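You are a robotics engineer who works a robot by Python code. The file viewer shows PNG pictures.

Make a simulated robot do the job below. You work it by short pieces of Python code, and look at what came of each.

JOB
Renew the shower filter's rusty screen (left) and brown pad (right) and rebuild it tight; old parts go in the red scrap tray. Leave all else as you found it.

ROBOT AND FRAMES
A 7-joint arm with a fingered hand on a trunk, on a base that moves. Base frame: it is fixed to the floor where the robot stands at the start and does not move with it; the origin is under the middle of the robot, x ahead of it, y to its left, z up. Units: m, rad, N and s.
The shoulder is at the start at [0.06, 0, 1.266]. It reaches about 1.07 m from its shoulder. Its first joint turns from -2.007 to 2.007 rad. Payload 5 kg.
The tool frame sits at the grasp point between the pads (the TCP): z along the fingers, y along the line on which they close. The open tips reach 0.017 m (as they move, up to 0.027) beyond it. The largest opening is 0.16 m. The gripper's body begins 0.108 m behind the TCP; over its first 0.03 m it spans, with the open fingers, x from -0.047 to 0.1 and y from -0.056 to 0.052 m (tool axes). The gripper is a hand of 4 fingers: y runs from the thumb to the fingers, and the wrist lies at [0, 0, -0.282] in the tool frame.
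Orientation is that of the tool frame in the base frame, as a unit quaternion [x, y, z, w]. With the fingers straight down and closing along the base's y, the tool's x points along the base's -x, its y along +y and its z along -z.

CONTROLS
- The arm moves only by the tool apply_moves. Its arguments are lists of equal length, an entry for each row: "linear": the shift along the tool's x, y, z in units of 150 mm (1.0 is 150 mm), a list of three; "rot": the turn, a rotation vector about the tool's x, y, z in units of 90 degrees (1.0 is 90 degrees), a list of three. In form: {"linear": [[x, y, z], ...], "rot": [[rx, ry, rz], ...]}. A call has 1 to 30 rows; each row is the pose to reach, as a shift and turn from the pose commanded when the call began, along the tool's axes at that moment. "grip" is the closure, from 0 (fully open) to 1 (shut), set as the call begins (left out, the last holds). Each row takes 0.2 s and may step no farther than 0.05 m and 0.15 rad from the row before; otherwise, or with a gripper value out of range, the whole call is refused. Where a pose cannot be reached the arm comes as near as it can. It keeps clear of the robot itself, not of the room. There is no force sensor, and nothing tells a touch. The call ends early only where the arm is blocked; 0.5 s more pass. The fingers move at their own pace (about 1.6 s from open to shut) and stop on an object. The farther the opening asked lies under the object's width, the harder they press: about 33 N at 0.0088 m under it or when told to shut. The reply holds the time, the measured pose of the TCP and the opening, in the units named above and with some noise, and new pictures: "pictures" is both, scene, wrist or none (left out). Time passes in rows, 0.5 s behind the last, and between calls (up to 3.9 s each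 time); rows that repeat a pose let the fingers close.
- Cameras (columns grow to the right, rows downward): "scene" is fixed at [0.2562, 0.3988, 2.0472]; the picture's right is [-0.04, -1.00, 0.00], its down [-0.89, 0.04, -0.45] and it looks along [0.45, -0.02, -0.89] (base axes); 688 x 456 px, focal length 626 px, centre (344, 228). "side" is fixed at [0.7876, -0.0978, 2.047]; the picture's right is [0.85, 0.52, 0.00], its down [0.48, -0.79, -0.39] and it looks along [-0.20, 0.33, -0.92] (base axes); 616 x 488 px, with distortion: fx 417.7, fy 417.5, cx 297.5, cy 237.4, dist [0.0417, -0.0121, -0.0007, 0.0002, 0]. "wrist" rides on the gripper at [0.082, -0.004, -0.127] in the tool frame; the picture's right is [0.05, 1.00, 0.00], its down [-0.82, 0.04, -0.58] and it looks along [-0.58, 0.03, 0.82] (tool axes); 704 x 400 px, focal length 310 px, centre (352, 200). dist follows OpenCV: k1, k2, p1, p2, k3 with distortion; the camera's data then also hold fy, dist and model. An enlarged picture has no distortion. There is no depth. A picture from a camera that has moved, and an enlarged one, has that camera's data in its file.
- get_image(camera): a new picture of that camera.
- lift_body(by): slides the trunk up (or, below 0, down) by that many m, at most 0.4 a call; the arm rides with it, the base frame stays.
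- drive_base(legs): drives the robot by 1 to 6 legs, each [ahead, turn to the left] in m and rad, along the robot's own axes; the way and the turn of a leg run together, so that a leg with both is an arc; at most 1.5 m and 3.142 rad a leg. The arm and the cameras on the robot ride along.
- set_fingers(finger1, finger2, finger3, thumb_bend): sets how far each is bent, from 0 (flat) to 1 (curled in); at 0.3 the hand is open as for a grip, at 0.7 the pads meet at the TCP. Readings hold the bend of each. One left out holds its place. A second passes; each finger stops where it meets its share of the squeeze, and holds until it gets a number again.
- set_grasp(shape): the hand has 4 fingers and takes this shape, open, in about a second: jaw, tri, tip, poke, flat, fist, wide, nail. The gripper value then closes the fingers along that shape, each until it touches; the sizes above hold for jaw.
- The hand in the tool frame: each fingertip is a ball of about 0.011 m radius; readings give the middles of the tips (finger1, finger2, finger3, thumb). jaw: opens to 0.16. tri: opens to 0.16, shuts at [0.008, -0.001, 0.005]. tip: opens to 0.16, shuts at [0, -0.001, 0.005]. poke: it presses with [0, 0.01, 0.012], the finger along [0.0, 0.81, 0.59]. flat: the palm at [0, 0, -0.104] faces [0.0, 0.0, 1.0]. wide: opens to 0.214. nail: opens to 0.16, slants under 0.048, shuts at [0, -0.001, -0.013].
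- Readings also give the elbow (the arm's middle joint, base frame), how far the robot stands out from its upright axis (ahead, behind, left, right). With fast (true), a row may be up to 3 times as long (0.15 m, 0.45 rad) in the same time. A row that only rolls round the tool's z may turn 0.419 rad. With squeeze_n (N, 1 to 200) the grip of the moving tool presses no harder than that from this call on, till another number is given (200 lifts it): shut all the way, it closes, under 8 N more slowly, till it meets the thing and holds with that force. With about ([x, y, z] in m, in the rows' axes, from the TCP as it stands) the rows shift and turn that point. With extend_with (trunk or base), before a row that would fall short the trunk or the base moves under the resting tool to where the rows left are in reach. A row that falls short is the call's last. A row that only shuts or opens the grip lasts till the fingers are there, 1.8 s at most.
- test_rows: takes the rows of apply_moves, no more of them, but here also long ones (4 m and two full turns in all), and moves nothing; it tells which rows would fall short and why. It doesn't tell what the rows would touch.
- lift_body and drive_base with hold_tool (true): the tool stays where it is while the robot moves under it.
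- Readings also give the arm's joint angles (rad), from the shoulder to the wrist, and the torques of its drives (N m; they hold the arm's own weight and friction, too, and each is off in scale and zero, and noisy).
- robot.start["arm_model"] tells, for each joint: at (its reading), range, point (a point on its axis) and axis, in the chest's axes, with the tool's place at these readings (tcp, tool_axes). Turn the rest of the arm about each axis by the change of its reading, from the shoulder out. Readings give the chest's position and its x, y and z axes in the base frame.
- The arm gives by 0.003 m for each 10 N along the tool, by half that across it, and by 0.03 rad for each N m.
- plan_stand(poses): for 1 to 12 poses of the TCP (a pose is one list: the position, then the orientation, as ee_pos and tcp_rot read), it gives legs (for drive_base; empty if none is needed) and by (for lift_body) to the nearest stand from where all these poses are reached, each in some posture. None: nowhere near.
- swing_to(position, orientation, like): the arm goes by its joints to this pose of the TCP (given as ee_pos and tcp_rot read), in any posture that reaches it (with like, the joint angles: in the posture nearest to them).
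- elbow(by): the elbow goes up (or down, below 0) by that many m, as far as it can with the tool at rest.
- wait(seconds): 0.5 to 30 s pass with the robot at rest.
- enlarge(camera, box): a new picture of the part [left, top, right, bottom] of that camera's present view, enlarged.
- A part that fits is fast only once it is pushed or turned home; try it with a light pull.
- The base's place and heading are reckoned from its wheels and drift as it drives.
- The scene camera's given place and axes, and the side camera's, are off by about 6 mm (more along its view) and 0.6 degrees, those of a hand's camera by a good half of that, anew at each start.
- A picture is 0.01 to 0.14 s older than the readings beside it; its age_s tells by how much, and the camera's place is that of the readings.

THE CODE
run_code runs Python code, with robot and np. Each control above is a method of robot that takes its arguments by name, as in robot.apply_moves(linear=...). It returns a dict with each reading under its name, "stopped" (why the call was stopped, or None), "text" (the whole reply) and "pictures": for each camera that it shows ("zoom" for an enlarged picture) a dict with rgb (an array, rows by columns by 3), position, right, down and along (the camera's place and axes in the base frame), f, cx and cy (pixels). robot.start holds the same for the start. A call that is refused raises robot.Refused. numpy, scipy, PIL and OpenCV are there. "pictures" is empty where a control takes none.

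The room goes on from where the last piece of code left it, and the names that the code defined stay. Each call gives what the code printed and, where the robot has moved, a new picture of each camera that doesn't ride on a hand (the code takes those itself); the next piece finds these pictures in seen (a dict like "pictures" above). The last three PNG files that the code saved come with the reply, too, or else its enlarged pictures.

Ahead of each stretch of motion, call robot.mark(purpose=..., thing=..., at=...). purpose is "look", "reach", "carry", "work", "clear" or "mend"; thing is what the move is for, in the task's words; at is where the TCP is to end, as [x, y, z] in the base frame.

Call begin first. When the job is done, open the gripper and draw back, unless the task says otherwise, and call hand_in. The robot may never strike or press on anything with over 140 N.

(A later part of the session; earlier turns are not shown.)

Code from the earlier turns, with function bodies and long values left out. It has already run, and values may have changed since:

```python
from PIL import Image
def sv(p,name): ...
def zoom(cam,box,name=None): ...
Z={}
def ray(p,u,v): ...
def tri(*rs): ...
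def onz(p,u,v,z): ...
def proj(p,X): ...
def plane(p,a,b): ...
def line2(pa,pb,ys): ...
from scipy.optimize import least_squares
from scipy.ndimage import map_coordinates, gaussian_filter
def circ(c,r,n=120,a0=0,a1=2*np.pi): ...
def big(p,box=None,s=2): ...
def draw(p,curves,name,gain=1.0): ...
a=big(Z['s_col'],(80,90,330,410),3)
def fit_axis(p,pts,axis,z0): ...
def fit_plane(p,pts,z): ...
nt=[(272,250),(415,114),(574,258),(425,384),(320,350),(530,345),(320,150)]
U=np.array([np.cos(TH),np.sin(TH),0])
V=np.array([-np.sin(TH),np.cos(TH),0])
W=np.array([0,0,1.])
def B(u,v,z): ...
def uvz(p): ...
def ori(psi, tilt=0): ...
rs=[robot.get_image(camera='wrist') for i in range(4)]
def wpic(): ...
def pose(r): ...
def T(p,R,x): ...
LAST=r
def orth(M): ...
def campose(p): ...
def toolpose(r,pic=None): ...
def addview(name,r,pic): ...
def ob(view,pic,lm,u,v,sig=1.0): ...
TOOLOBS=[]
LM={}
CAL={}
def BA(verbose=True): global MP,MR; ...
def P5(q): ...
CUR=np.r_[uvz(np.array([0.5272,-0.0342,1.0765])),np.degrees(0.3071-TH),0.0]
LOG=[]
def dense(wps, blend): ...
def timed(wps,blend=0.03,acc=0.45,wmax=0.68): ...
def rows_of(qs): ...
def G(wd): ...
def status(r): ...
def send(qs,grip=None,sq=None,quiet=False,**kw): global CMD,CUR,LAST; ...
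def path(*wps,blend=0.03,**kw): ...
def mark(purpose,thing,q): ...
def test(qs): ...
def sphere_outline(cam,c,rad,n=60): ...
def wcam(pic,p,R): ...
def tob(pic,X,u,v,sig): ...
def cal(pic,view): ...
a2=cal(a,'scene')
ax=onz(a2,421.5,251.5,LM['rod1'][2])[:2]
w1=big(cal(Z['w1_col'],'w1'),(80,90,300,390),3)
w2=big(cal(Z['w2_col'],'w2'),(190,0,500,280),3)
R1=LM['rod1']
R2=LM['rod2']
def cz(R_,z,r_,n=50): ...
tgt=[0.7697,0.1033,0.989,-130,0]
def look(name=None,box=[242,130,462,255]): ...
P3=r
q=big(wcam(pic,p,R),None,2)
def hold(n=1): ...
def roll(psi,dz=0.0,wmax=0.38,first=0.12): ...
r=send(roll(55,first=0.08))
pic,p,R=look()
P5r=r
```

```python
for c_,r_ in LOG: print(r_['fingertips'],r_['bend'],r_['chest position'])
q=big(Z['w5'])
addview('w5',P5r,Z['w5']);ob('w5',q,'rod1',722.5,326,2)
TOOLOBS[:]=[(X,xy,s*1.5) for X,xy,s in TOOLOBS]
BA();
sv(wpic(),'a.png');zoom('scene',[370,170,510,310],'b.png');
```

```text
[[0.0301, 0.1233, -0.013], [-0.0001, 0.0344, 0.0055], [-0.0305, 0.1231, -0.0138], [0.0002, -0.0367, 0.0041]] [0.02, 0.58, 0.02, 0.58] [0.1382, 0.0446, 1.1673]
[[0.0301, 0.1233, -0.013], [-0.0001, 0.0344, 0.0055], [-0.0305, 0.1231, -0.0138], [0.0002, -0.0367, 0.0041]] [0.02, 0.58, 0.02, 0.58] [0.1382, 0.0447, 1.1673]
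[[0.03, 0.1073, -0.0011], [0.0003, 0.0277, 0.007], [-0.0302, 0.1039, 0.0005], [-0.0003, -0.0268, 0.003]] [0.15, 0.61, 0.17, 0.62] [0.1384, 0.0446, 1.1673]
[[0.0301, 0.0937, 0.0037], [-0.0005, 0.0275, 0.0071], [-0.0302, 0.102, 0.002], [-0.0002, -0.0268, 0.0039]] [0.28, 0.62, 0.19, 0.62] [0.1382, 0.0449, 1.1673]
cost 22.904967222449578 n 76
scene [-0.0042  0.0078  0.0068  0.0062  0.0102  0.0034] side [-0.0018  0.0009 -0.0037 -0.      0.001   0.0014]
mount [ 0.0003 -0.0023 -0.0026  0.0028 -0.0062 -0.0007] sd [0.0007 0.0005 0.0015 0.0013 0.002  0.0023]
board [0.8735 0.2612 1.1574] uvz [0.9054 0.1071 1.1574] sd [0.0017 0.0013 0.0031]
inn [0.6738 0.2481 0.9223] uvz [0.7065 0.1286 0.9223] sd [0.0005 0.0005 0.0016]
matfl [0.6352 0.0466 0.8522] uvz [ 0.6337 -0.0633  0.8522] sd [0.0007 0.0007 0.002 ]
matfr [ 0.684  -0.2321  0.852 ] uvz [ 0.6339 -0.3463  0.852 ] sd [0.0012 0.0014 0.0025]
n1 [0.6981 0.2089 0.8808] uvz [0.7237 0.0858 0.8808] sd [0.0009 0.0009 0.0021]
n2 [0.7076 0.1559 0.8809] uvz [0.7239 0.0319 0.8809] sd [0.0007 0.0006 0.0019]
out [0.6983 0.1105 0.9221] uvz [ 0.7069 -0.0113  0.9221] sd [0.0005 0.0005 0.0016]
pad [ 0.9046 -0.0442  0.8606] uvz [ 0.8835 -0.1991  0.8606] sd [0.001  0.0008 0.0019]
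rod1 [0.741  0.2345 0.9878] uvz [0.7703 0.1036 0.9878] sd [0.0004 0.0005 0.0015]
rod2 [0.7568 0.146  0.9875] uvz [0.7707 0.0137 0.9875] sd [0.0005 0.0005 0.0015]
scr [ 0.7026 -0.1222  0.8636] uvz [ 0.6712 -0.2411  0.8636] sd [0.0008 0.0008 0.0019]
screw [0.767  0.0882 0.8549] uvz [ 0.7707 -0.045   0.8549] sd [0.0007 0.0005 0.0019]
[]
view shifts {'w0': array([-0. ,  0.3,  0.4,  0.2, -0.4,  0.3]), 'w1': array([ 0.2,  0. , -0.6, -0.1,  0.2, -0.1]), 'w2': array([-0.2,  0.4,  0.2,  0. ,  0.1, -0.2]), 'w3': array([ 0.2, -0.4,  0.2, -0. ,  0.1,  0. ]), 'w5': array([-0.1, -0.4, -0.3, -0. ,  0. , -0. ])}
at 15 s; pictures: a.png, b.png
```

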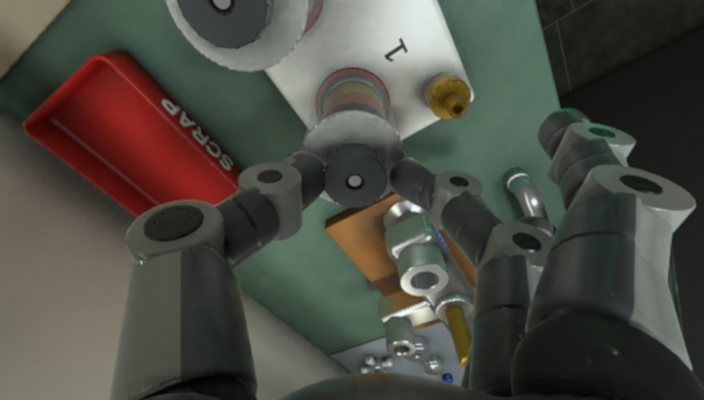

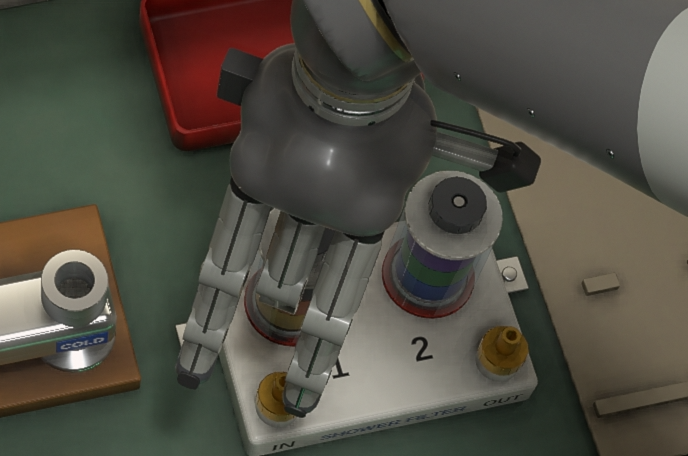

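```python
def nutpic(name=None,box=[297,150,407,213]):
    pic=zoom('wrist',box)
    if name: Image.fromarray(np.clip(pic['rgb']*2.0,0,255).astype(np.uint8)).save(name)
    return pic
NP=[nutpic('a.png')]
mark('work','nut of the left filter column',CUR)
try:
    r=send(hold(1)+roll(-130,dz=0.001),grip=G(0.046))
except robot.Refused as e:
    print('refused',e);raise
print(r['bend']);NP.append(nutpic('b.png'))
r=send(hold(1)+roll(55,dz=0.002),grip=G(0.022));print(r['bend'])
NP.append(nutpic('c.png'))
```

```text
t 18.9 uvz [0.7693 0.1024 0.9882] err mm [-0.4 -0.9 -1.8] rot err mrad [ 2.  1. -5.] w 0.047 stop None
   j [-0.134, 0.552, -0.183, 1.676, -0.171, 1.086, 0.449] tq [0.27, -25.99, -1.75, -11.03, -0.1, -0.14, -0.06] elbow [0.432 0.081 1.478] tips [0.0003, 0.0338, 0.0061] [0.0001, -0.0358, 0.0047]
[0.02, 0.58, 0.02, 0.58]
t 22.3 uvz [0.7705 0.1046 0.9891] err mm [ 0.8  1.3 -2.9] rot err mrad [ 4. -0.  1.] w 0.0331 stop None
   j [0.374, 0.595, 0.497, 1.672, -0.632, 1.122, -2.461] tq [0.92, -26.65, 1.72, -10.55, -0.59, 1.14, -0.09] elbow [ 0.446 -0.014  1.471] tips [-0.0002, 0.0275, 0.0062] [0.0001, -0.0267, 0.0034]
[0.16, 0.62, 0.26, 0.62]
at 22 s; pictures: scene, side, a.png, b.png, c.png
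```

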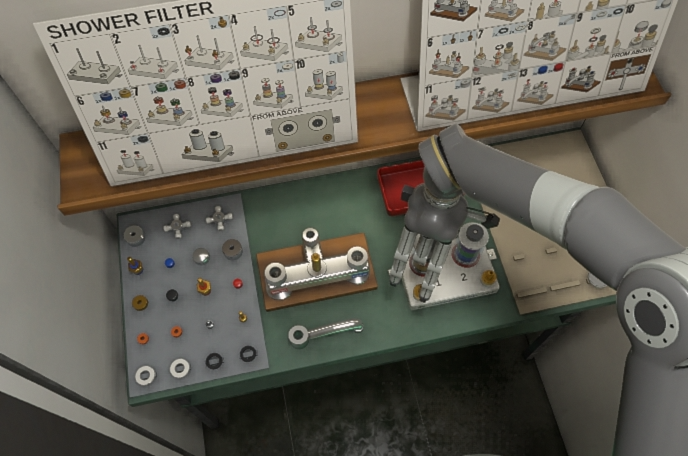

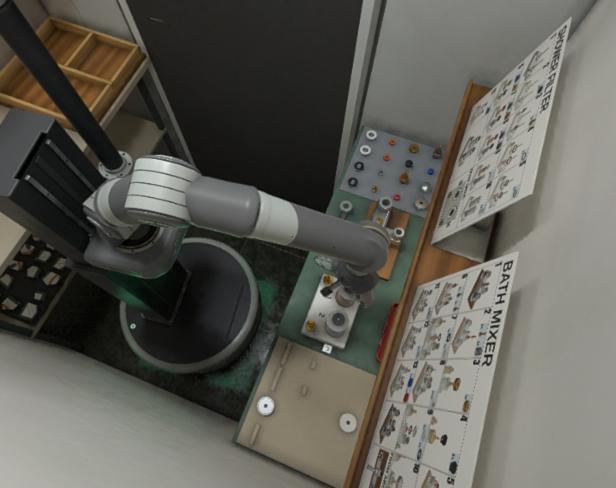

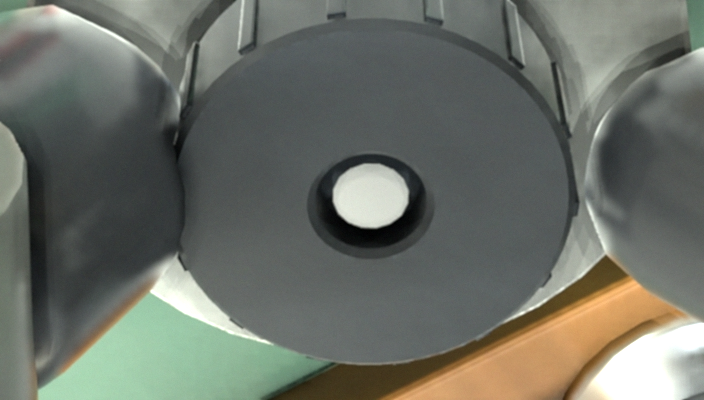

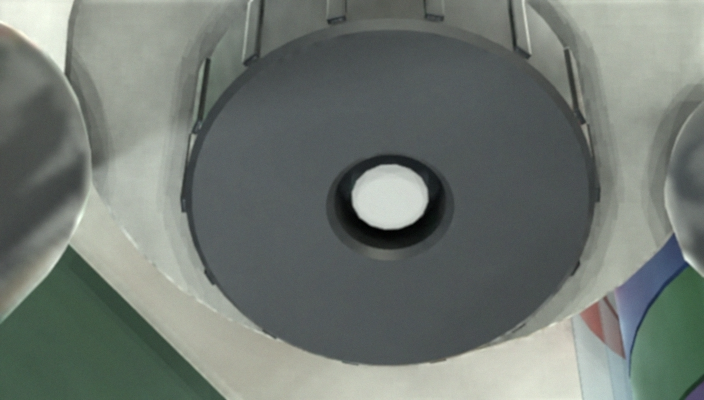

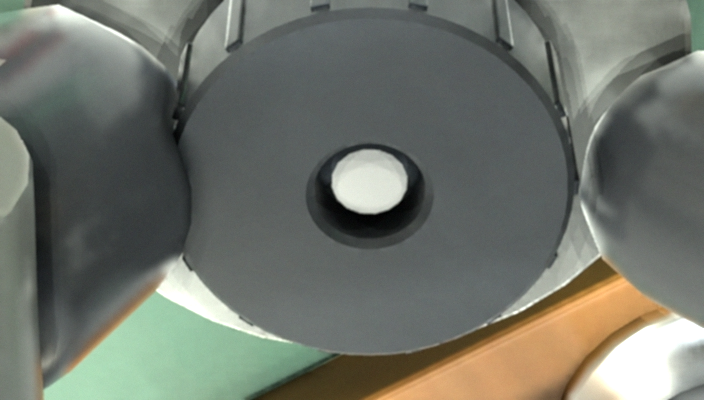

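```python
def unstroke(name,back=-0.0012,up=0.002,lo=-130,hi=55):
    r=send(hold(1)+roll(lo,dz=back),grip=G(0.046),quiet=True)
    r=send(hold(1)+roll(hi,dz=up),grip=G(0.022))
    NP.append(nutpic(name));return r
r=unstroke('a.png')
```

```text
t 33.4 uvz [0.7716 0.1047 0.9906] err mm [ 1.9  1.4 -2.2] rot err mrad [-5. -4.  6.] w 0.0275 stop None
   j [0.367, 0.592, 0.492, 1.674, -0.637, 1.121, -2.459] tq [-0.46, -25.36, 3.01, -9.4, 0.08, 0.84, -0.09] elbow [ 0.443 -0.012  1.47 ] tips [-0.0001, 0.0217, 0.0059] [0.0, -0.0263, 0.0041]
at 33 s; pictures: scene, side, a.png
```

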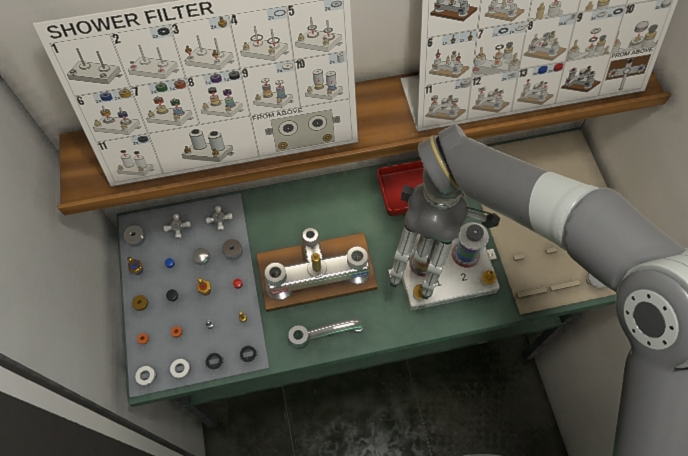

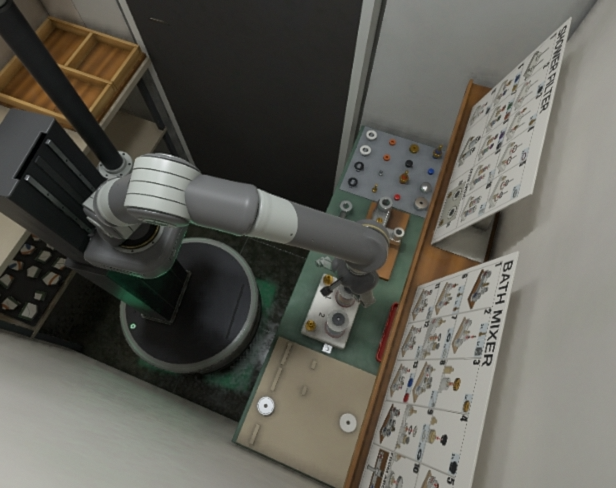

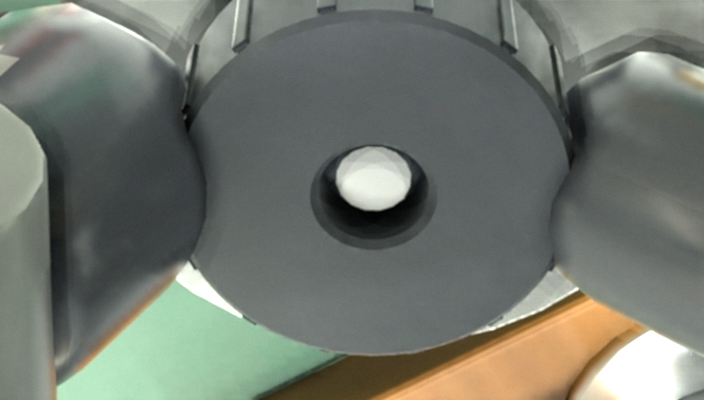

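```python
print(r['bend'],r['fingertips'])
r=send([CUR+np.array([0,0,0.002,0,0]),CUR+np.array([0,0,0.004,0,0])]);print(r['bend'])
NP.append(nutpic('a.png'))
pic,p,R=look();sv(big(pic),'b.png')
```

```text
[0.25, 0.64, 0.25, 0.63] [[0.0305, 0.0972, 0.0034], [-0.0001, 0.0217, 0.0059], [-0.029, 0.0963, 0.0032], [0.0, -0.0263, 0.0041]]
t 34.0 uvz [0.7711 0.1047 0.9918] err mm [ 1.4  1.4 -5. ] rot err mrad [-6. -2.  6.] w 0.0275 stop None
   j [0.368, 0.588, 0.492, 1.674, -0.635, 1.126, -2.463] tq [0.82, -29.98, 3.37, -12.22, -0.11, 1.24, -0.12] elbow [ 0.448 -0.011  1.468] tips [-0.0001, 0.0217, 0.0059] [0.0, -0.0263, 0.0041]
[0.27, 0.64, 0.27, 0.63]
at 34 s; pictures: scene, side, a.png, b.png
```

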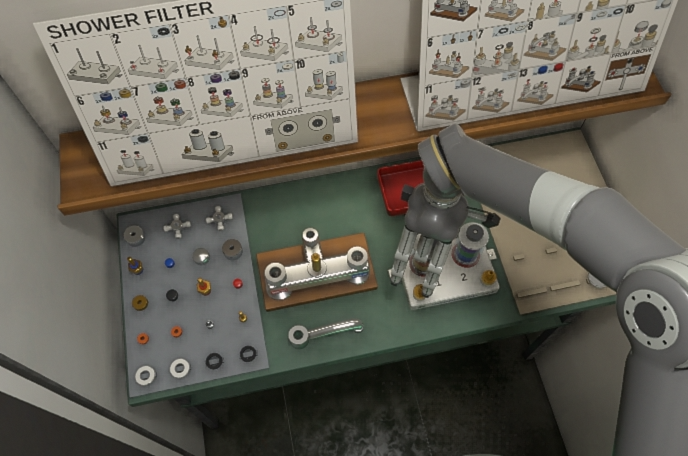

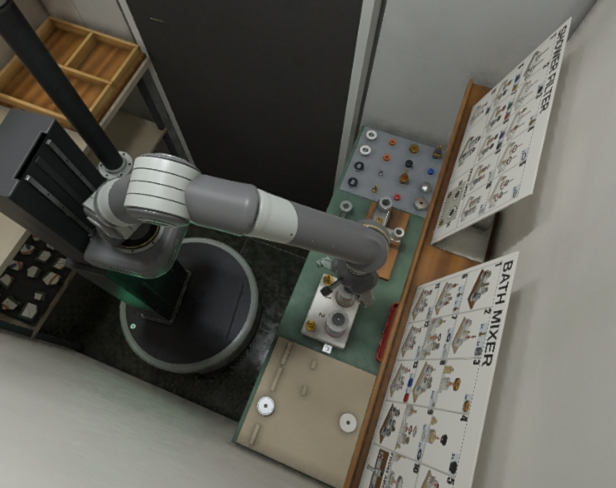

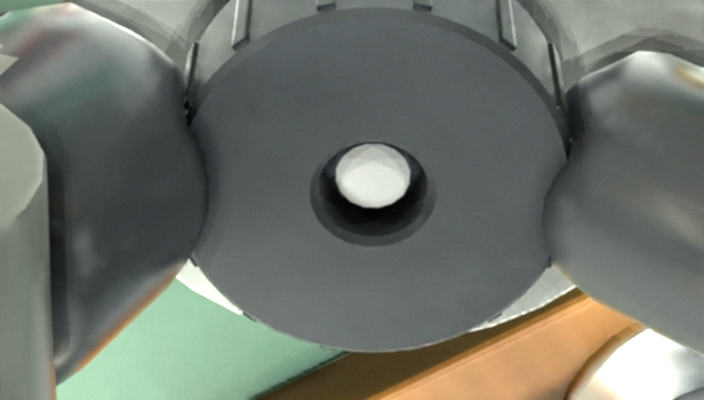

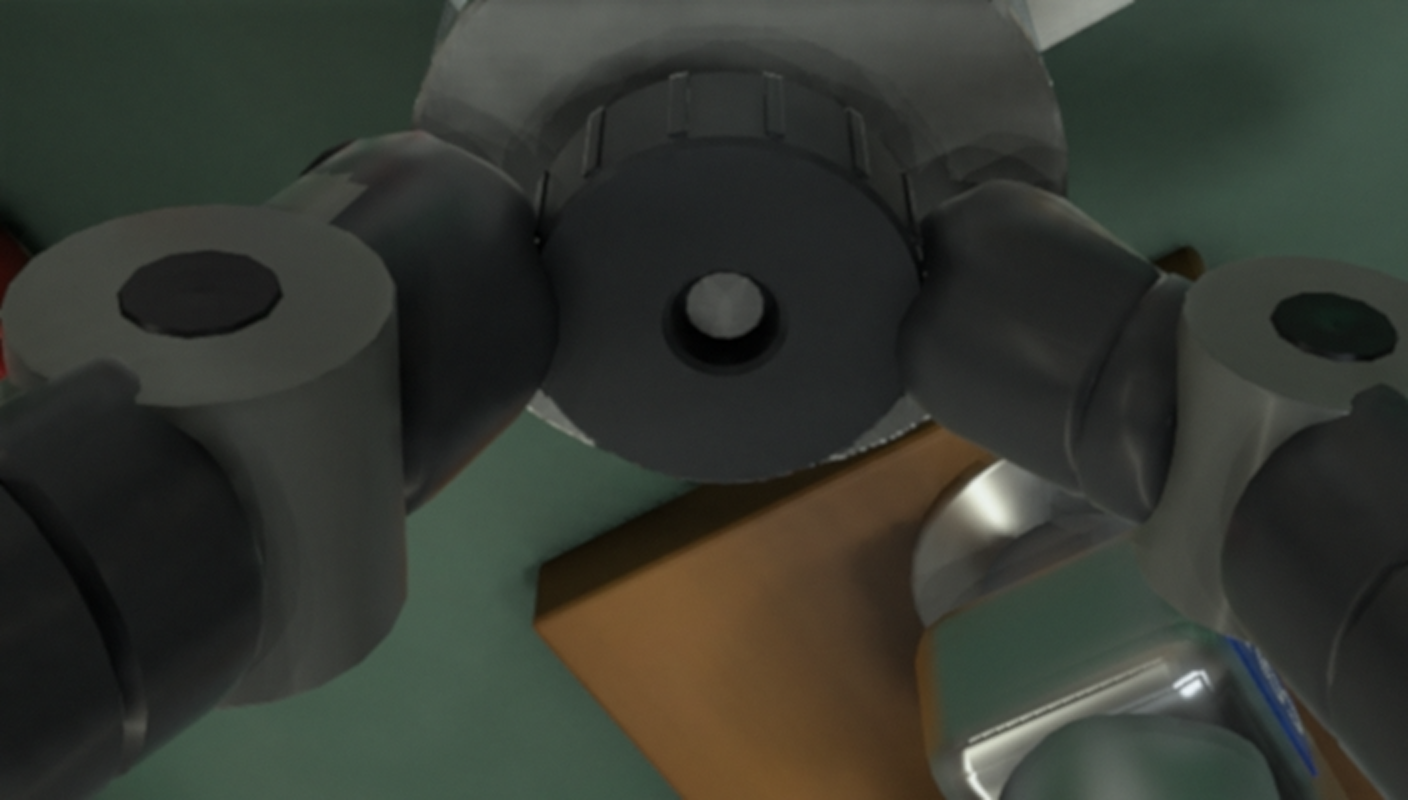

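```python
r=send(hold(1)+roll(-130,dz=0.9915-CUR[2]),grip=G(0.046));NP.append(nutpic('a.png'))
r=send(hold(1)+roll(55,dz=0.0035),grip=G(0.022));NP.append(nutpic('b.png'));print(r['bend'])
```

```text
t 37.7 uvz [0.7687 0.1037 0.9912] err mm [-1.   0.4 -0.3] rot err mrad [ 4.  1. -3.] w 0.0466 stop None
   j [-0.134, 0.548, -0.183, 1.674, -0.173, 1.091, 0.443] tq [-0.43, -26.61, -1.89, -10.73, -0.13, -0.12, -0.02] elbow [0.433 0.083 1.478] tips [-0.0002, 0.0331, 0.0061] [-0.0003, -0.0356, 0.0043]
t 41.2 uvz [0.7704 0.1041 0.9911] err mm [ 0.7  0.8 -3.9] rot err mrad [2. 1. 8.] w 0.029 stop None
   j [0.372, 0.592, 0.494, 1.67, -0.632, 1.127, -2.47] tq [0.4, -27.85, 3.46, -10.7, 0.1, 0.72, -0.08] elbow [ 0.444 -0.009  1.468] tips [0.0005, 0.0226, 0.0047] [0.0008, -0.0254, 0.0028]
[0.27, 0.64, 0.27, 0.63]
at 41 s; pictures: scene, side, a.png, b.png
```

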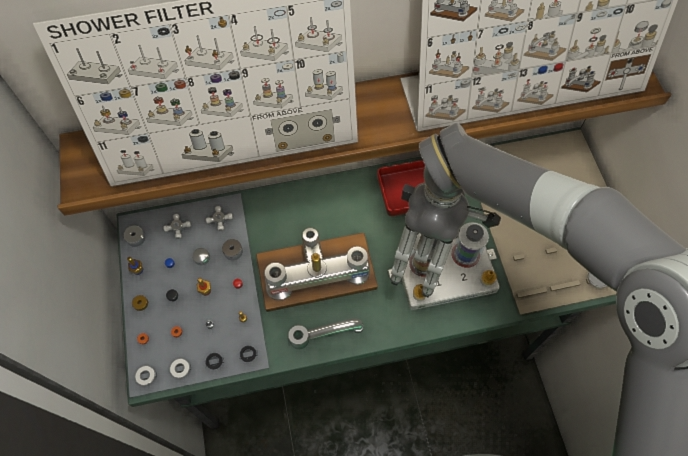

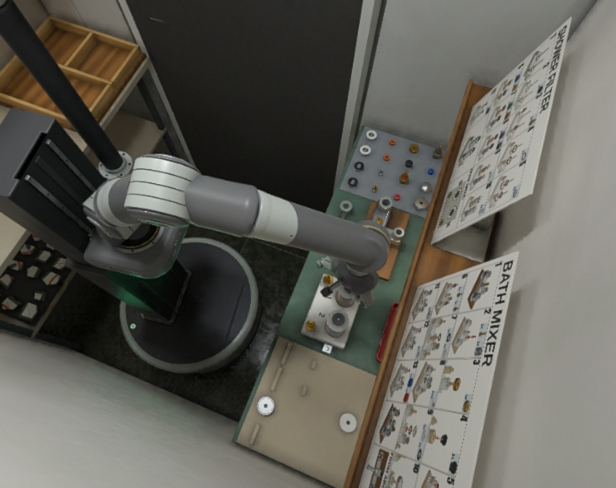

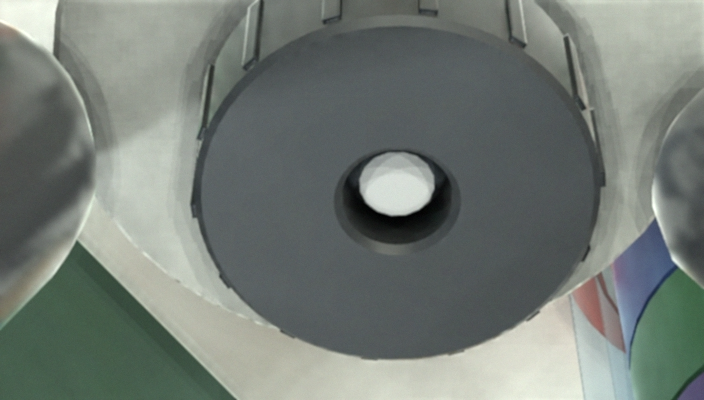

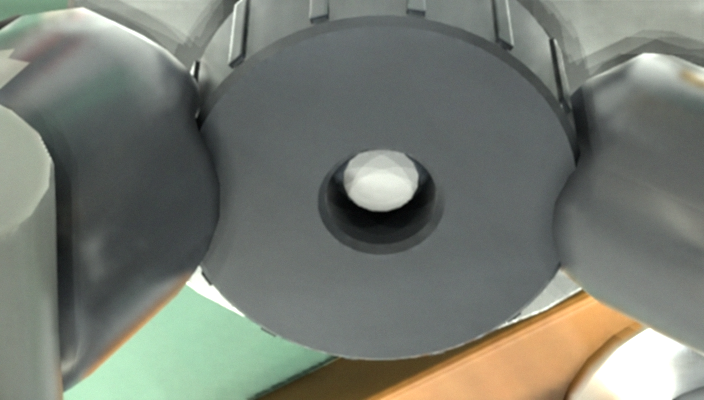

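```python
from scipy import ndimage as ndi
def gap(pic):
    g=gaussian_filter(np.asarray(pic['rgb']).astype(float).mean(2),1.0)
    sub=g[110:270,310:460];face=np.median(g[270:310,330:430])
    m=sub>face*1.35
    lab,n=ndi.label(m)
    if n==0: return None
    k=1+np.argmax(ndi.sum(m,lab,range(1,n+1)));ys,xs=np.nonzero(lab==k)
    if len(ys)<60: return None
    cx=int(round(xs.mean()))+310
    col=g[:,cx-4:cx+5].mean(1);d=np.diff(col)
    yb=110+ys.max();y1=yb-6+np.argmin(d[yb-6:yb+6])
    y2=325+np.argmax(np.abs(d[325:392]))
    return int(y2-y1),int(y1),int(y2),cx
print([gap(x) for x in NP])
for k in range(2):
    g0=gap(NP[-1])[0]
    r=unstroke('abc'[k]+'.png',back=-0.0028,up=0.0035)
    g=gap(NP[-1]);print(g,r['bend'])
    if g is None or not (2<=g[0]-g0<=9): break
```

```text
[(137, 227, 364, 370), (137, 228, 365, 389), (142, 213, 355, 369), (145, 210, 355, 373), (145, 207, 352, 373), (144, 215, 359, 396), (149, 210, 359, 381)]
t 48.4 uvz [0.7705 0.1052 0.9914] err mm [ 0.8  1.9 -4.3] rot err mrad [-1.  2.  8.] w 0.0286 stop None
   j [0.37, 0.59, 0.492, 1.67, -0.634, 1.129, -2.47] tq [-0.04, -27.79, 3.67, -10.87, 0.13, 1.06, -0.11] elbow [ 0.441 -0.01   1.467] tips [-0.0003, 0.0221, 0.0048] [-0.0002, -0.025, 0.0024]
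(154, 207, 361, 380) [0.27, 0.64, 0.27, 0.63]
t 55.3 uvz [0.7705 0.1032 0.9925] err mm [ 0.8 -0.1 -3.9] rot err mrad [2. 1. 8.] w 0.0292 stop None
   j [0.37, 0.59, 0.49, 1.67, -0.63, 1.129, -2.475] tq [0.33, -28.31, 3.68, -10.57, 0.06, 0.92, -0.07] elbow [ 0.445 -0.011  1.47 ] tips [0.0002, 0.0228, 0.0061] [-0.001, -0.0248, 0.0026]
(160, 204, 364, 383) [0.27, 0.64, 0.17, 0.63]
at 55 s; pictures: scene, side, a.png, b.png
```

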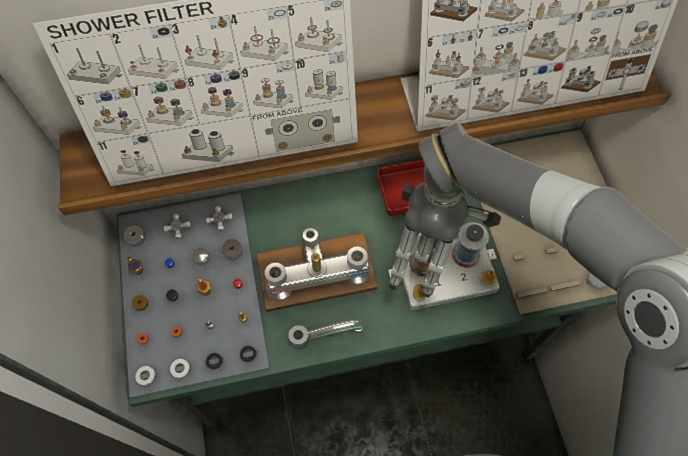

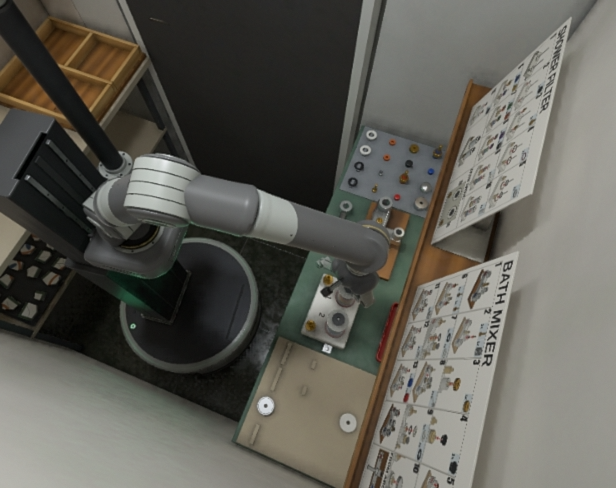

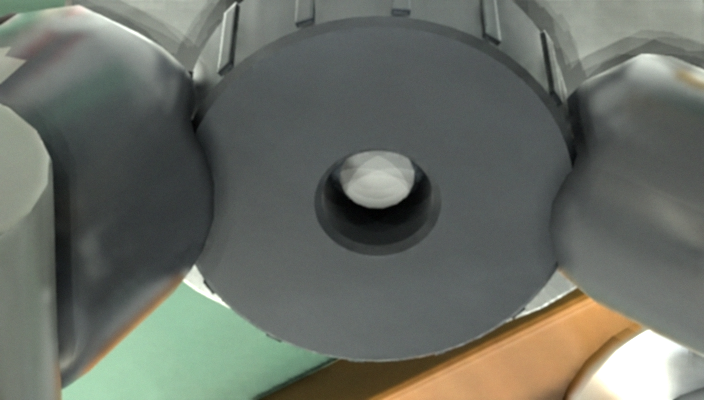

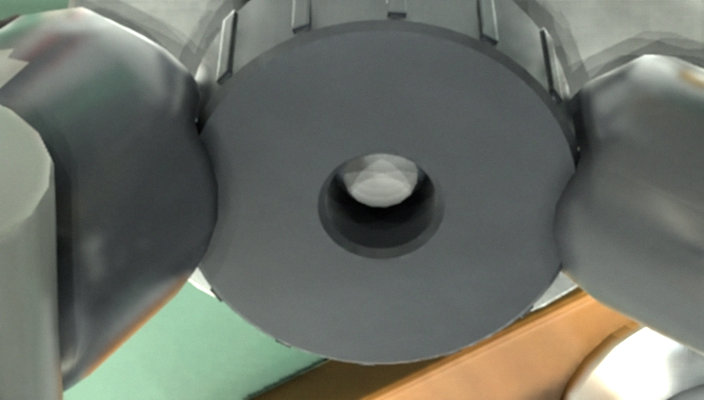

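```python
NS=6
for k in range(3):
    g0=gap(NP[-1])[0]
    r=unstroke('abc'[k]+'.png',back=-0.0027,up=0.0035);NS+=1
    g=gap(NP[-1]);print(NS,g,r['bend'])
    if g is None or not (2<=g[0]-g0<=8): break
```

```text
t 62.2 uvz [0.7704 0.1051 0.994 ] err mm [ 0.7  1.8 -3.2] rot err mrad [ 4. -0.  6.] w 0.0266 stop None
   j [0.368, 0.588, 0.49, 1.67, -0.623, 1.129, -2.473] tq [0.25, -28.64, 4.0, -11.85, 0.01, 0.87, -0.12] elbow [ 0.443 -0.009  1.469] tips [0.0004, 0.023, 0.0064] [0.0, -0.0255, 0.0041]
7 (176, 178, 354, 376) [0.27, 0.64, 0.27, 0.63]
at 62 s; pictures: scene, side, a.png
```

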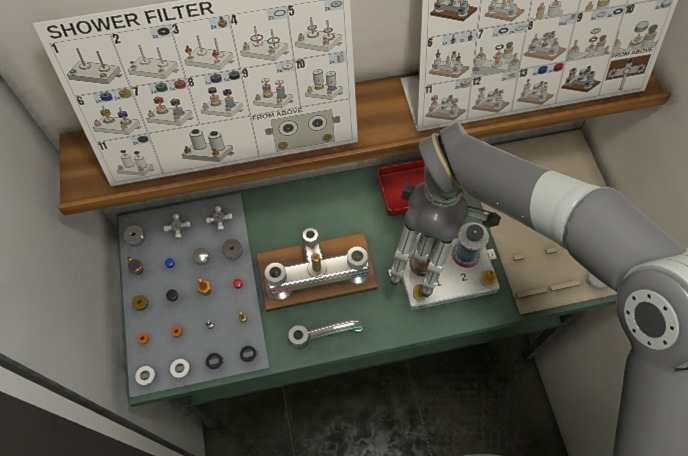

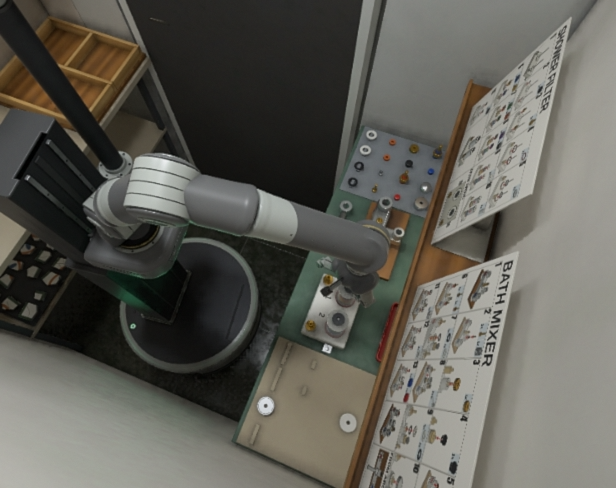

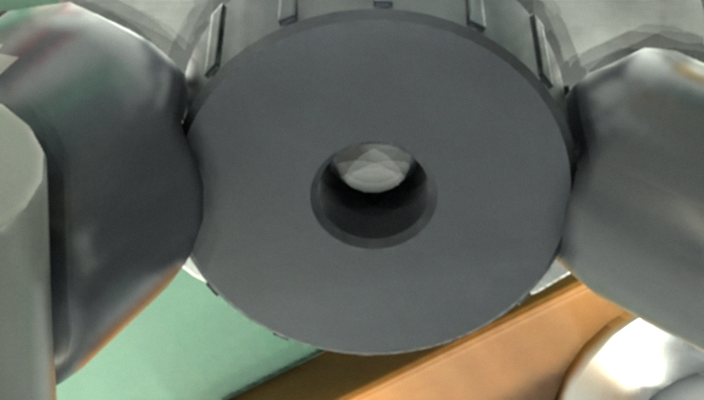

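```python
def gap(pic):
    g=gaussian_filter(np.asarray(pic['rgb']).astype(float).mean(2),1.0)
    sm=gaussian_filter(g,4)[150:260,330:440];yd,xd=np.unravel_index(np.argmin(sm),sm.shape)
    face=np.median(g[270:310,330:430]);m=g[120:270,300:470]<face*0.8
    ys,xs=np.nonzero(m);cx=int(round((np.percentile(xs,2)+np.percentile(xs,98))/2))+300
    col=g[:,cx-5:cx+6].mean(1);d=np.diff(col)
    y1=140+np.argmin(d[140:240]);y2=325+np.argmax(np.abs(d[325:392]))
    return int(y2-y1),int(y1),int(y2),cx
print([gap(x) for x in NP])
for k in range(3):
    g0=gap(NP[-1])[0]
    r=unstroke('abc'[k]+'.png',back=-0.0028,up=0.0035);NS+=1
    g=gap(NP[-1]);print(NS,g,r['bend'])
    if g is None or not (2<=g[0]-g0<=8): break
```

```text
[(137, 227, 364, 370), (137, 228, 365, 390), (142, 213, 355, 368), (145, 210, 355, 373), (145, 207, 352, 372), (144, 215, 359, 397), (149, 210, 359, 380), (154, 207, 361, 376), (158, 206, 364, 380), (163, 191, 354, 373)]
t 69.2 uvz [0.7708 0.1033 0.9965] err mm [ 1.1  0.  -1.4] rot err mrad [ 1. -2.  2.] w 0.0267 stop None
   j [0.38, 0.585, 0.506, 1.67, -0.641, 1.136, -2.464] tq [0.52, -24.68, 2.71, -10.18, -0.27, 0.28, -0.01] elbow [ 0.444 -0.012  1.47 ] tips [-0.0011, 0.0233, 0.0062] [0.0, -0.0247, 0.0038]
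8 (222, 146, 368, 379) [0.27, 0.64, 0.27, 0.63]
at 69 s; pictures: scene, side, a.png
```

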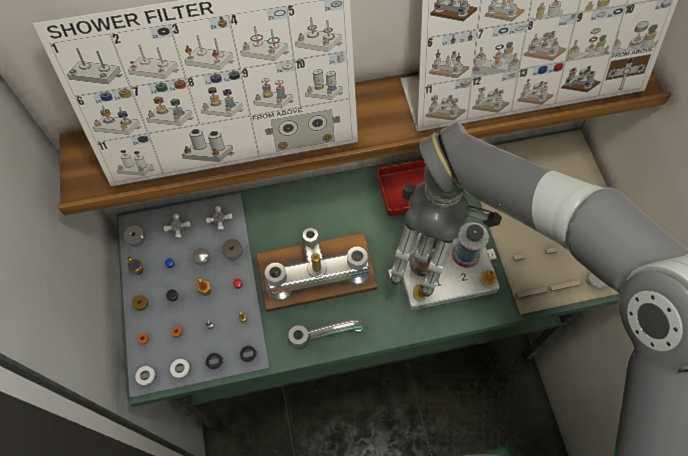

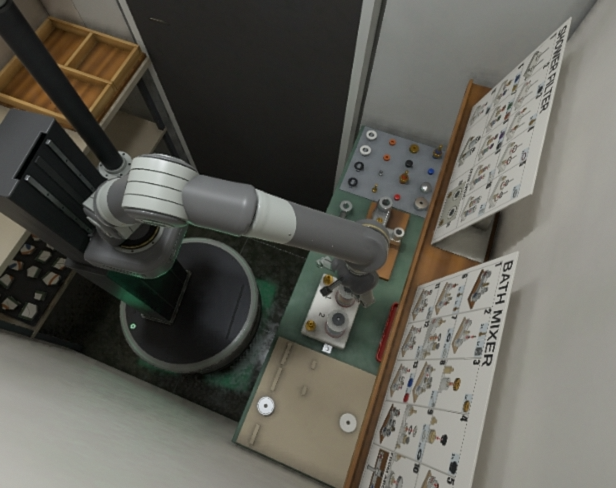

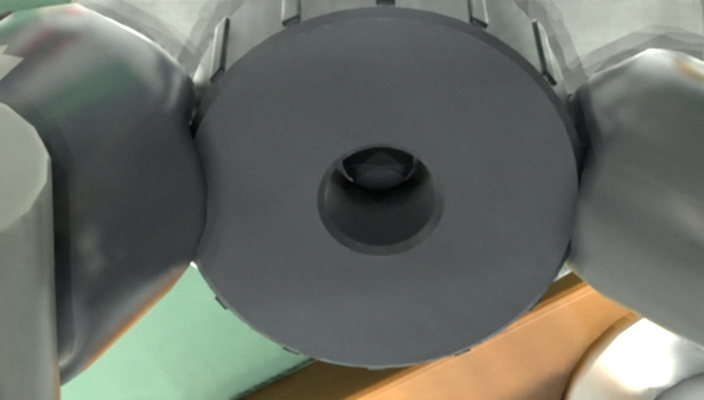

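```python
def tcam(pic):
    q=dict(pic);M=MR.as_matrix();q.update(position=MP,right=M[:,0],down=M[:,1],along=M[:,2]);return q
def onx(p,u,v,x):
    o,d=ray(p,u,v);return o+d*(x-o[0])/d[0]
t2=tcam(Z['w2']);t0=tcam(rs[0]['pictures']['wrist'])
print('f2 @.58',onx(t2,474,184,0.011),onx(t2,537,244,0.011))
print('th @.58',onx(t2,251,175,0.014),onx(t2,153,228,0.014))
print('f1 @.02',onx(t2,662,147,0.041),onx(t2,661,192,0.041))
print('f1 @.3',onx(t0,590,129,0.041),onx(t0,626,180,0.041))
print('th @.3',onx(t0,153,171,0.014),onx(t0,143,230,0.014))
Sc=cal(Z['s_tray'],'scene');Dc=cal(Z['d_tray'],'side')
print('lip top',[uvz(x) for x in line2(plane(Sc,(0,170),(652,50)),plane(Dc,(296,0),(146,488)),[0.3,0,-0.2])])
print('lip bot',[uvz(x) for x in line2(plane(Sc,(0,188),(640,70)),plane(Dc,(292,0),(142,488)),[0.3,0,-0.2])])
m=cal(Z['w1_mat'],'w1');
for n,a_,b_ in [('small1',(325,389),(346,385)),('small2',(392,376),(414,372))]: print(n,uvz(onz(Sc,*a_,0.859)),uvz(onz(Sc,*b_,0.859)))
Ds=cal(Z['d_scr'],'side');Dp=cal(Z['d_pad'],'side')
print('long2',[uvz(onz(Ds,*x,0.859)) for x in [(329,15),(347,22),(294,159),(275,152)]])
print('small2',[uvz(onz(Ds,*x,0.859)) for x in [(477,129),(496,136),(479,186),(460,179)]])
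print('small1',[uvz(onz(Dp,*x,0.859)) for x in [(112,64),(131,70),(114,117),(95,110)]])
print('tray',[uvz(onz(Sc,*x,0.878)) for x in [(43,206),(196,180),(221,266),(63,296)]])
print('wall',[uvz(onz(cal(Z['d_rob'],'side'),*x,0.0)) for x in [(170,335),(400,447)]])
w=wpic();print('bench right edge',[uvz(onz(cal(Z['w1'],'w1'),*x,0.85)) for x in [(158,133),(215,270)]], 'wall foot',[uvz(onz(cal(Z['w1'],'w1'),*x,0.0)) for x in [(282,0),(281,50)]])
```

```text
f2 @.58 [ 0.011   0.0517 -0.0136] [ 0.011   0.0618 -0.0512]
th @.58 [ 0.014  -0.0447 -0.0194] [ 0.014  -0.0667 -0.0543]
f1 @.02 [ 0.041   0.1024 -0.0325] [ 0.041   0.0776 -0.062 ]
f1 @.3 [ 0.041   0.0856 -0.0191] [ 0.041   0.0722 -0.0565]
th @.3 [ 0.014  -0.0844 -0.0198] [ 0.014  -0.0692 -0.0554]
lip top [array([0.8809, 0.1508, 1.1642]), array([ 0.881 , -0.1538,  1.1645]), array([ 0.8811, -0.3568,  1.1647])]
lip bot [array([0.8812, 0.1507, 1.1363]), array([ 0.882 , -0.1539,  1.1351]), array([ 0.8825, -0.357 ,  1.1343])]
small1 [ 0.7531 -0.0881  0.859 ] [ 0.7528 -0.1099  0.859 ]
small2 [ 0.7525 -0.1581  0.859 ] [ 0.752  -0.1811  0.859 ]
long2 [array([ 0.6672, -0.1389,  0.859 ]), array([ 0.6759, -0.1387,  0.859 ]), array([ 0.6764, -0.2007,  0.859 ]), array([ 0.6675, -0.2011,  0.859 ])]
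small2 [array([ 0.7466, -0.1593,  0.859 ]), array([ 0.7554, -0.1589,  0.859 ]), array([ 0.756 , -0.1809,  0.859 ]), array([ 0.7472, -0.1813,  0.859 ])]
small1 [array([ 0.7465, -0.0882,  0.859 ]), array([ 0.7554, -0.0875,  0.859 ]), array([ 0.7555, -0.1093,  0.859 ]), array([ 0.7465, -0.1097,  0.859 ])]
tray [array([1.0084, 0.1406, 0.878 ]), array([ 1.0054, -0.0257,  0.878 ]), array([ 0.8997, -0.0214,  0.878 ]), array([0.9002, 0.1455, 0.878 ])]
wall [array([-0.2008, -0.333 ,  0.    ]), array([ 0.5079, -0.355 ,  0.    ])]
bench right edge [array([ 0.6289, -0.3472,  0.85  ]), array([ 0.87  , -0.2951,  0.85  ])] wall foot [array([ 0.5342, -0.3583,  0.    ]), array([ 0.6855, -0.3533,  0.    ])]
at 69 s; pictures: none, as the robot has not moved
```

```python
def chain(pts,rads,n=5):
    out=[]
    for i in range(len(pts)-1):
        for t in np.linspace(0,1,n): out.append([*(np.array(pts[i])*(1-t)+np.array(pts[i+1])*t),rads[i]*(1-t)+rads[i+1]*t])
    return out
def finger(x,yt):
    ys=[0.011,0.0344,0.09,0.1235]
    dip=[np.interp(yt,ys,[0.034,0.0517,0.0856,0.1024]),np.interp(yt,ys,[-0.011,-0.0136,-0.0191,-0.0325])]
    pip=[np.interp(yt,ys,[0.057,0.0618,0.0722,0.0776]),np.interp(yt,ys,[-0.050,-0.0512,-0.0565,-0.062])]
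    zt=np.interp(yt,[0.011,0.034,0.06,0.09,0.1235],[0.006,0.006,0.009,0.006,-0.0135])
    return chain([[x,yt,zt],[x,*dip],[x,*pip],[x,0.045,-0.10]],[0.011,0.013,0.015,0.015])
def hand(op,shape):
    yt=op/2+0.011;S=finger(0,yt)
    for x in (0.03,-0.03):
        if shape=='jaw': S+=finger(x,yt)
        else: S+=finger(x,0.1235)+(finger(x,0.095) if shape=='tipsq' else [])
    yd=np.interp(yt,[0.011,0.0355,0.092],[-0.028,-0.0447,-0.0844])
    S+=chain([[0,-yt-0.001,0.004],[0,yd,-0.0194],[0,-0.067,-0.055],[0,-0.04,-0.105]],[0.012,0.015,0.018,0.018])
    for x in (-0.022,0.022):
        for y in (-0.03,0.028):
            for z in (-0.132,-0.16): S.append([x,y,z,0.027])
    S+=[[-0.05,0,-0.145,0.017],[-0.05,0,-0.16,0.017],[0.06,0,-0.14,0.015],[0.087,-0.004,-0.134,0.023],[0,0,-0.2,0.042],[0,0,-0.24,0.052],[0,0,-0.282,0.066]]
    return np.array(S)
def sd_box(P,lo,hi):
    d=np.maximum(np.array(lo)-P,P-np.array(hi));return np.linalg.norm(np.maximum(d,0),axis=-1)+np.minimum(d.max(-1),0)
def sd_cyl(P,c,rad,z0,z1):
    d=np.stack([np.linalg.norm(P[...,:2]-np.array(c[:2]),axis=-1)-rad,np.maximum(z0-P[...,2],P[...,2]-z1)],-1)
    return np.linalg.norm(np.maximum(d,0),axis=-1)+np.minimum(d.max(-1),0)
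r1=uvz(LM['rod1']);r2=uvz(LM['rod2'])
ZM=0.852
OB={'shelf':('b',[0.881,-0.4,1.135],[1.1,0.9,1.165]),'board':('b',[0.903,-0.4,1.165],[1.1,0.9,1.5]),'wall':('b',[-1,-1,0],[2,-0.354,3]),'mat':('b',[0.627,-0.36,0.8],[1.03,0.8,ZM]),
 'base':('b',[0.685,-0.033,0.85],[0.812,0.15,0.881]),'rod1':('c',r1,0.004,0.88,0.9875),'rod2':('c',r2,0.004,0.88,0.9875),
 'col1':('c',r1,0.0285,0.88,0.970),'col2':('c',r2,0.0285,0.88,0.970),'nut2':('c',r2,0.0165,0.97,0.988),
 'in':('c',uvz(LM['inn']),0.012,0.88,0.905),'out':('c',uvz(LM['out']),0.012,0.88,0.905),'in2':('c',uvz(LM['inn']),0.0045,0.88,0.9225),'out2':('c',uvz(LM['out']),0.0045,0.88,0.9225),
 'newscr':('c',uvz(LM['scr']),0.023,0.859,0.864),'newpad':('c',uvz(LM['pad']),0.022,0.852,0.861),
 'rs1':('b',[0.7465,-0.11,0.85],[0.7555,-0.088,0.859]),'rs2':('b',[0.7465,-0.181,0.85],[0.756,-0.159,0.859]),'rfront':('b',[0.667,-0.335,0.85],[0.6763,-0.069,0.859]),
 'trayf':('b',[0.898,-0.026,0.85],[0.904,0.146,0.879]),'trayb':('b',[1.003,-0.026,0.85],[1.009,0.146,0.879]),'trayl':('b',[0.898,0.138,0.85],[1.009,0.146,0.879]),'trayr':('b',[0.898,-0.026,0.85],[1.009,-0.018,0.879]),
 'mixer':('b',[0.72,0.21,0.85],[0.86,0.44,0.93])}
BM=np.array([U,V,W])
def check(qs,op,shape,skip=(),extra=None,thr=0.02):
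    S=hand(op,shape)
    if extra is not None: S=np.vstack([S,extra])
    qs=np.array([CUR]+list(qs));qs=np.vstack([qs,(qs[1:]+qs[:-1])/2])
    P=np.array([(P5(q)[0]+P5(q)[1].apply(S[:,:3]))@BM.T for q in qs]);out={}
    for k,o in OB.items():
        if k in skip: continue
        d=(sd_box(P,*o[1:]) if o[0]=='b' else sd_cyl(P,*o[1:]))-S[:,3]
        if d.min()<thr:
            i,j=np.unravel_index(d.argmin(),d.shape);out[k]=(round(float(d.min())*1000,1),np.round(S[j,:3],3).tolist())
    print('clear mm',out)
def held(rad,ztop,zbot):
    return np.array([[rad*np.cos(t),rad*np.sin(t),z,0.0] for t in np.linspace(0,2*np.pi,12,endpoint=False) for z in np.linspace(ztop,zbot,4)])
# the nut in the hand: top circle
tc=tcam(NP[-1])
def fit3d(p,pts,rad,c0,tiltfree=True):
    def res(x):
        n=np.array([x[3],x[4],1.]) if tiltfree else np.array([0,0,1.]);n/=np.linalg.norm(n);out=[]
        for u,v in pts:
            o,d=ray(p,u,v);X=o+d*((x[:3]-o)@n)/(d@n);out.append((np.linalg.norm(X-x[:3])-rad)*1000)
        return out+[x[3]*0.1,x[4]*0.1]
    s=least_squares(res,[*c0,0,0],x_scale=[.001,.001,.001,.02,.02]);return s.x,np.abs(s.fun).max()
print('nut hole centre (tool, z=0)',onz(tc,381,198,0.0))
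NUT1=[0.795,-0.26,ZM+0.0175+0.002,-90,0]
qs=path(([CUR[0],CUR[1],1.04,55,0],0.12,0.018),([0.76,-0.10,1.04,-40,0],0.2,0.06),([0.795,-0.26,0.97,-90,0],0.2,0.05),([0.795,-0.26,0.885,-90,0],0.15))
print(len(qs));check(qs,0.028,'tipsq',skip=('rod1',),extra=held(0.016,0,0.018));test(qs)
```

```text
nut hole centre (tool, z=0) [0.0011 0.0002 0.    ]
24
clear mm {'mat': (15.0, [0.016, 0.0, 0.018]), 'col1': (9.9, [0.016, 0.0, 0.018]), 'newpad': (12.0, [0.03, 0.095, 0.003])}
every row is in reach
fingertips at the last pose, as now bent (base frame): [[0.915, -0.074, 0.88], [0.85, -0.116, 0.878], [0.926, -0.133, 0.88], [0.803, -0.124, 0.88]]
at 69 s; pictures: scene, side
```

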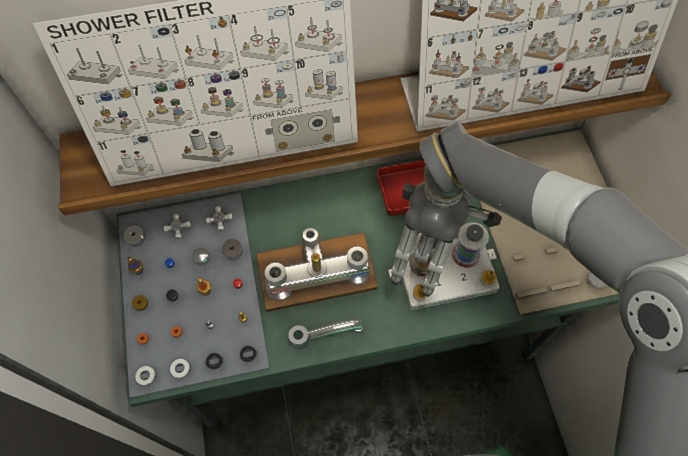

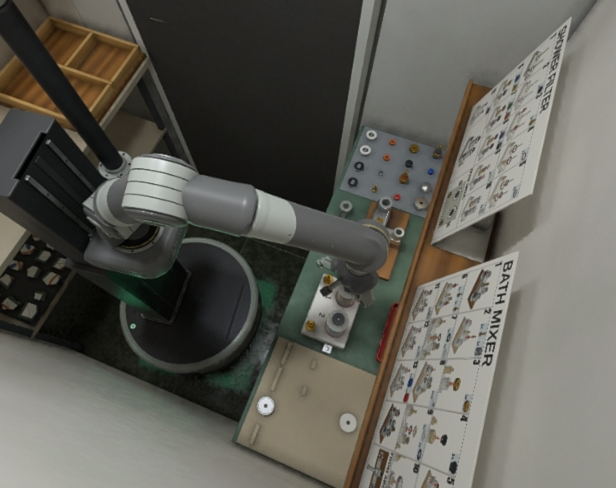

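```python
NUT1=[0.795,-0.26,0.8713,-105,0]
qs=path(([CUR[0],CUR[1],1.04,55,0],0.12,0.018),([0.76,-0.10,1.04,-45,0],0.2,0.06),([0.795,-0.26,0.97,-105,0],0.2,0.05),([0.795,-0.26,0.883,-105,0],0.15))
check(qs,0.028,'tipsq',skip=('rod1',),extra=held(0.016,0,0.018),thr=0.025)
mark('carry','nut of the left filter column',NUT1)
r=send(qs);print(r['bend'])
w=wpic();sv(big(w),'a.png');Z['w6']=w;P6=r
pic,p,R=look();sv(big(pic),'b.png');Z['w6z']=pic
```

```text
clear mm {'shelf': (20.0, [0.0, 0.0, -0.282]), 'wall': (22.1, [-0.03, 0.124, -0.014]), 'mat': (13.0, [0.016, 0.0, 0.018]), 'col1': (9.9, [0.016, 0.0, 0.018])}
t 74.8 uvz [ 0.7941 -0.2588  0.8821] err mm [-0.9  1.2 -0.9] rot err mrad [ 1. -2.  6.] w 0.0267 stop None
   j [0.518, 0.892, -0.11, 1.361, -0.168, 1.045, -0.546] tq [0.46, -32.65, -2.02, -10.94, 0.13, -0.05, -0.08] elbow [ 0.504 -0.096  1.377] tips [-0.0011, 0.0233, 0.0062] [0.0, -0.0247, 0.0038]
[0.27, 0.64, 0.27, 0.63]
at 75 s; pictures: scene, side, a.png, b.png
```

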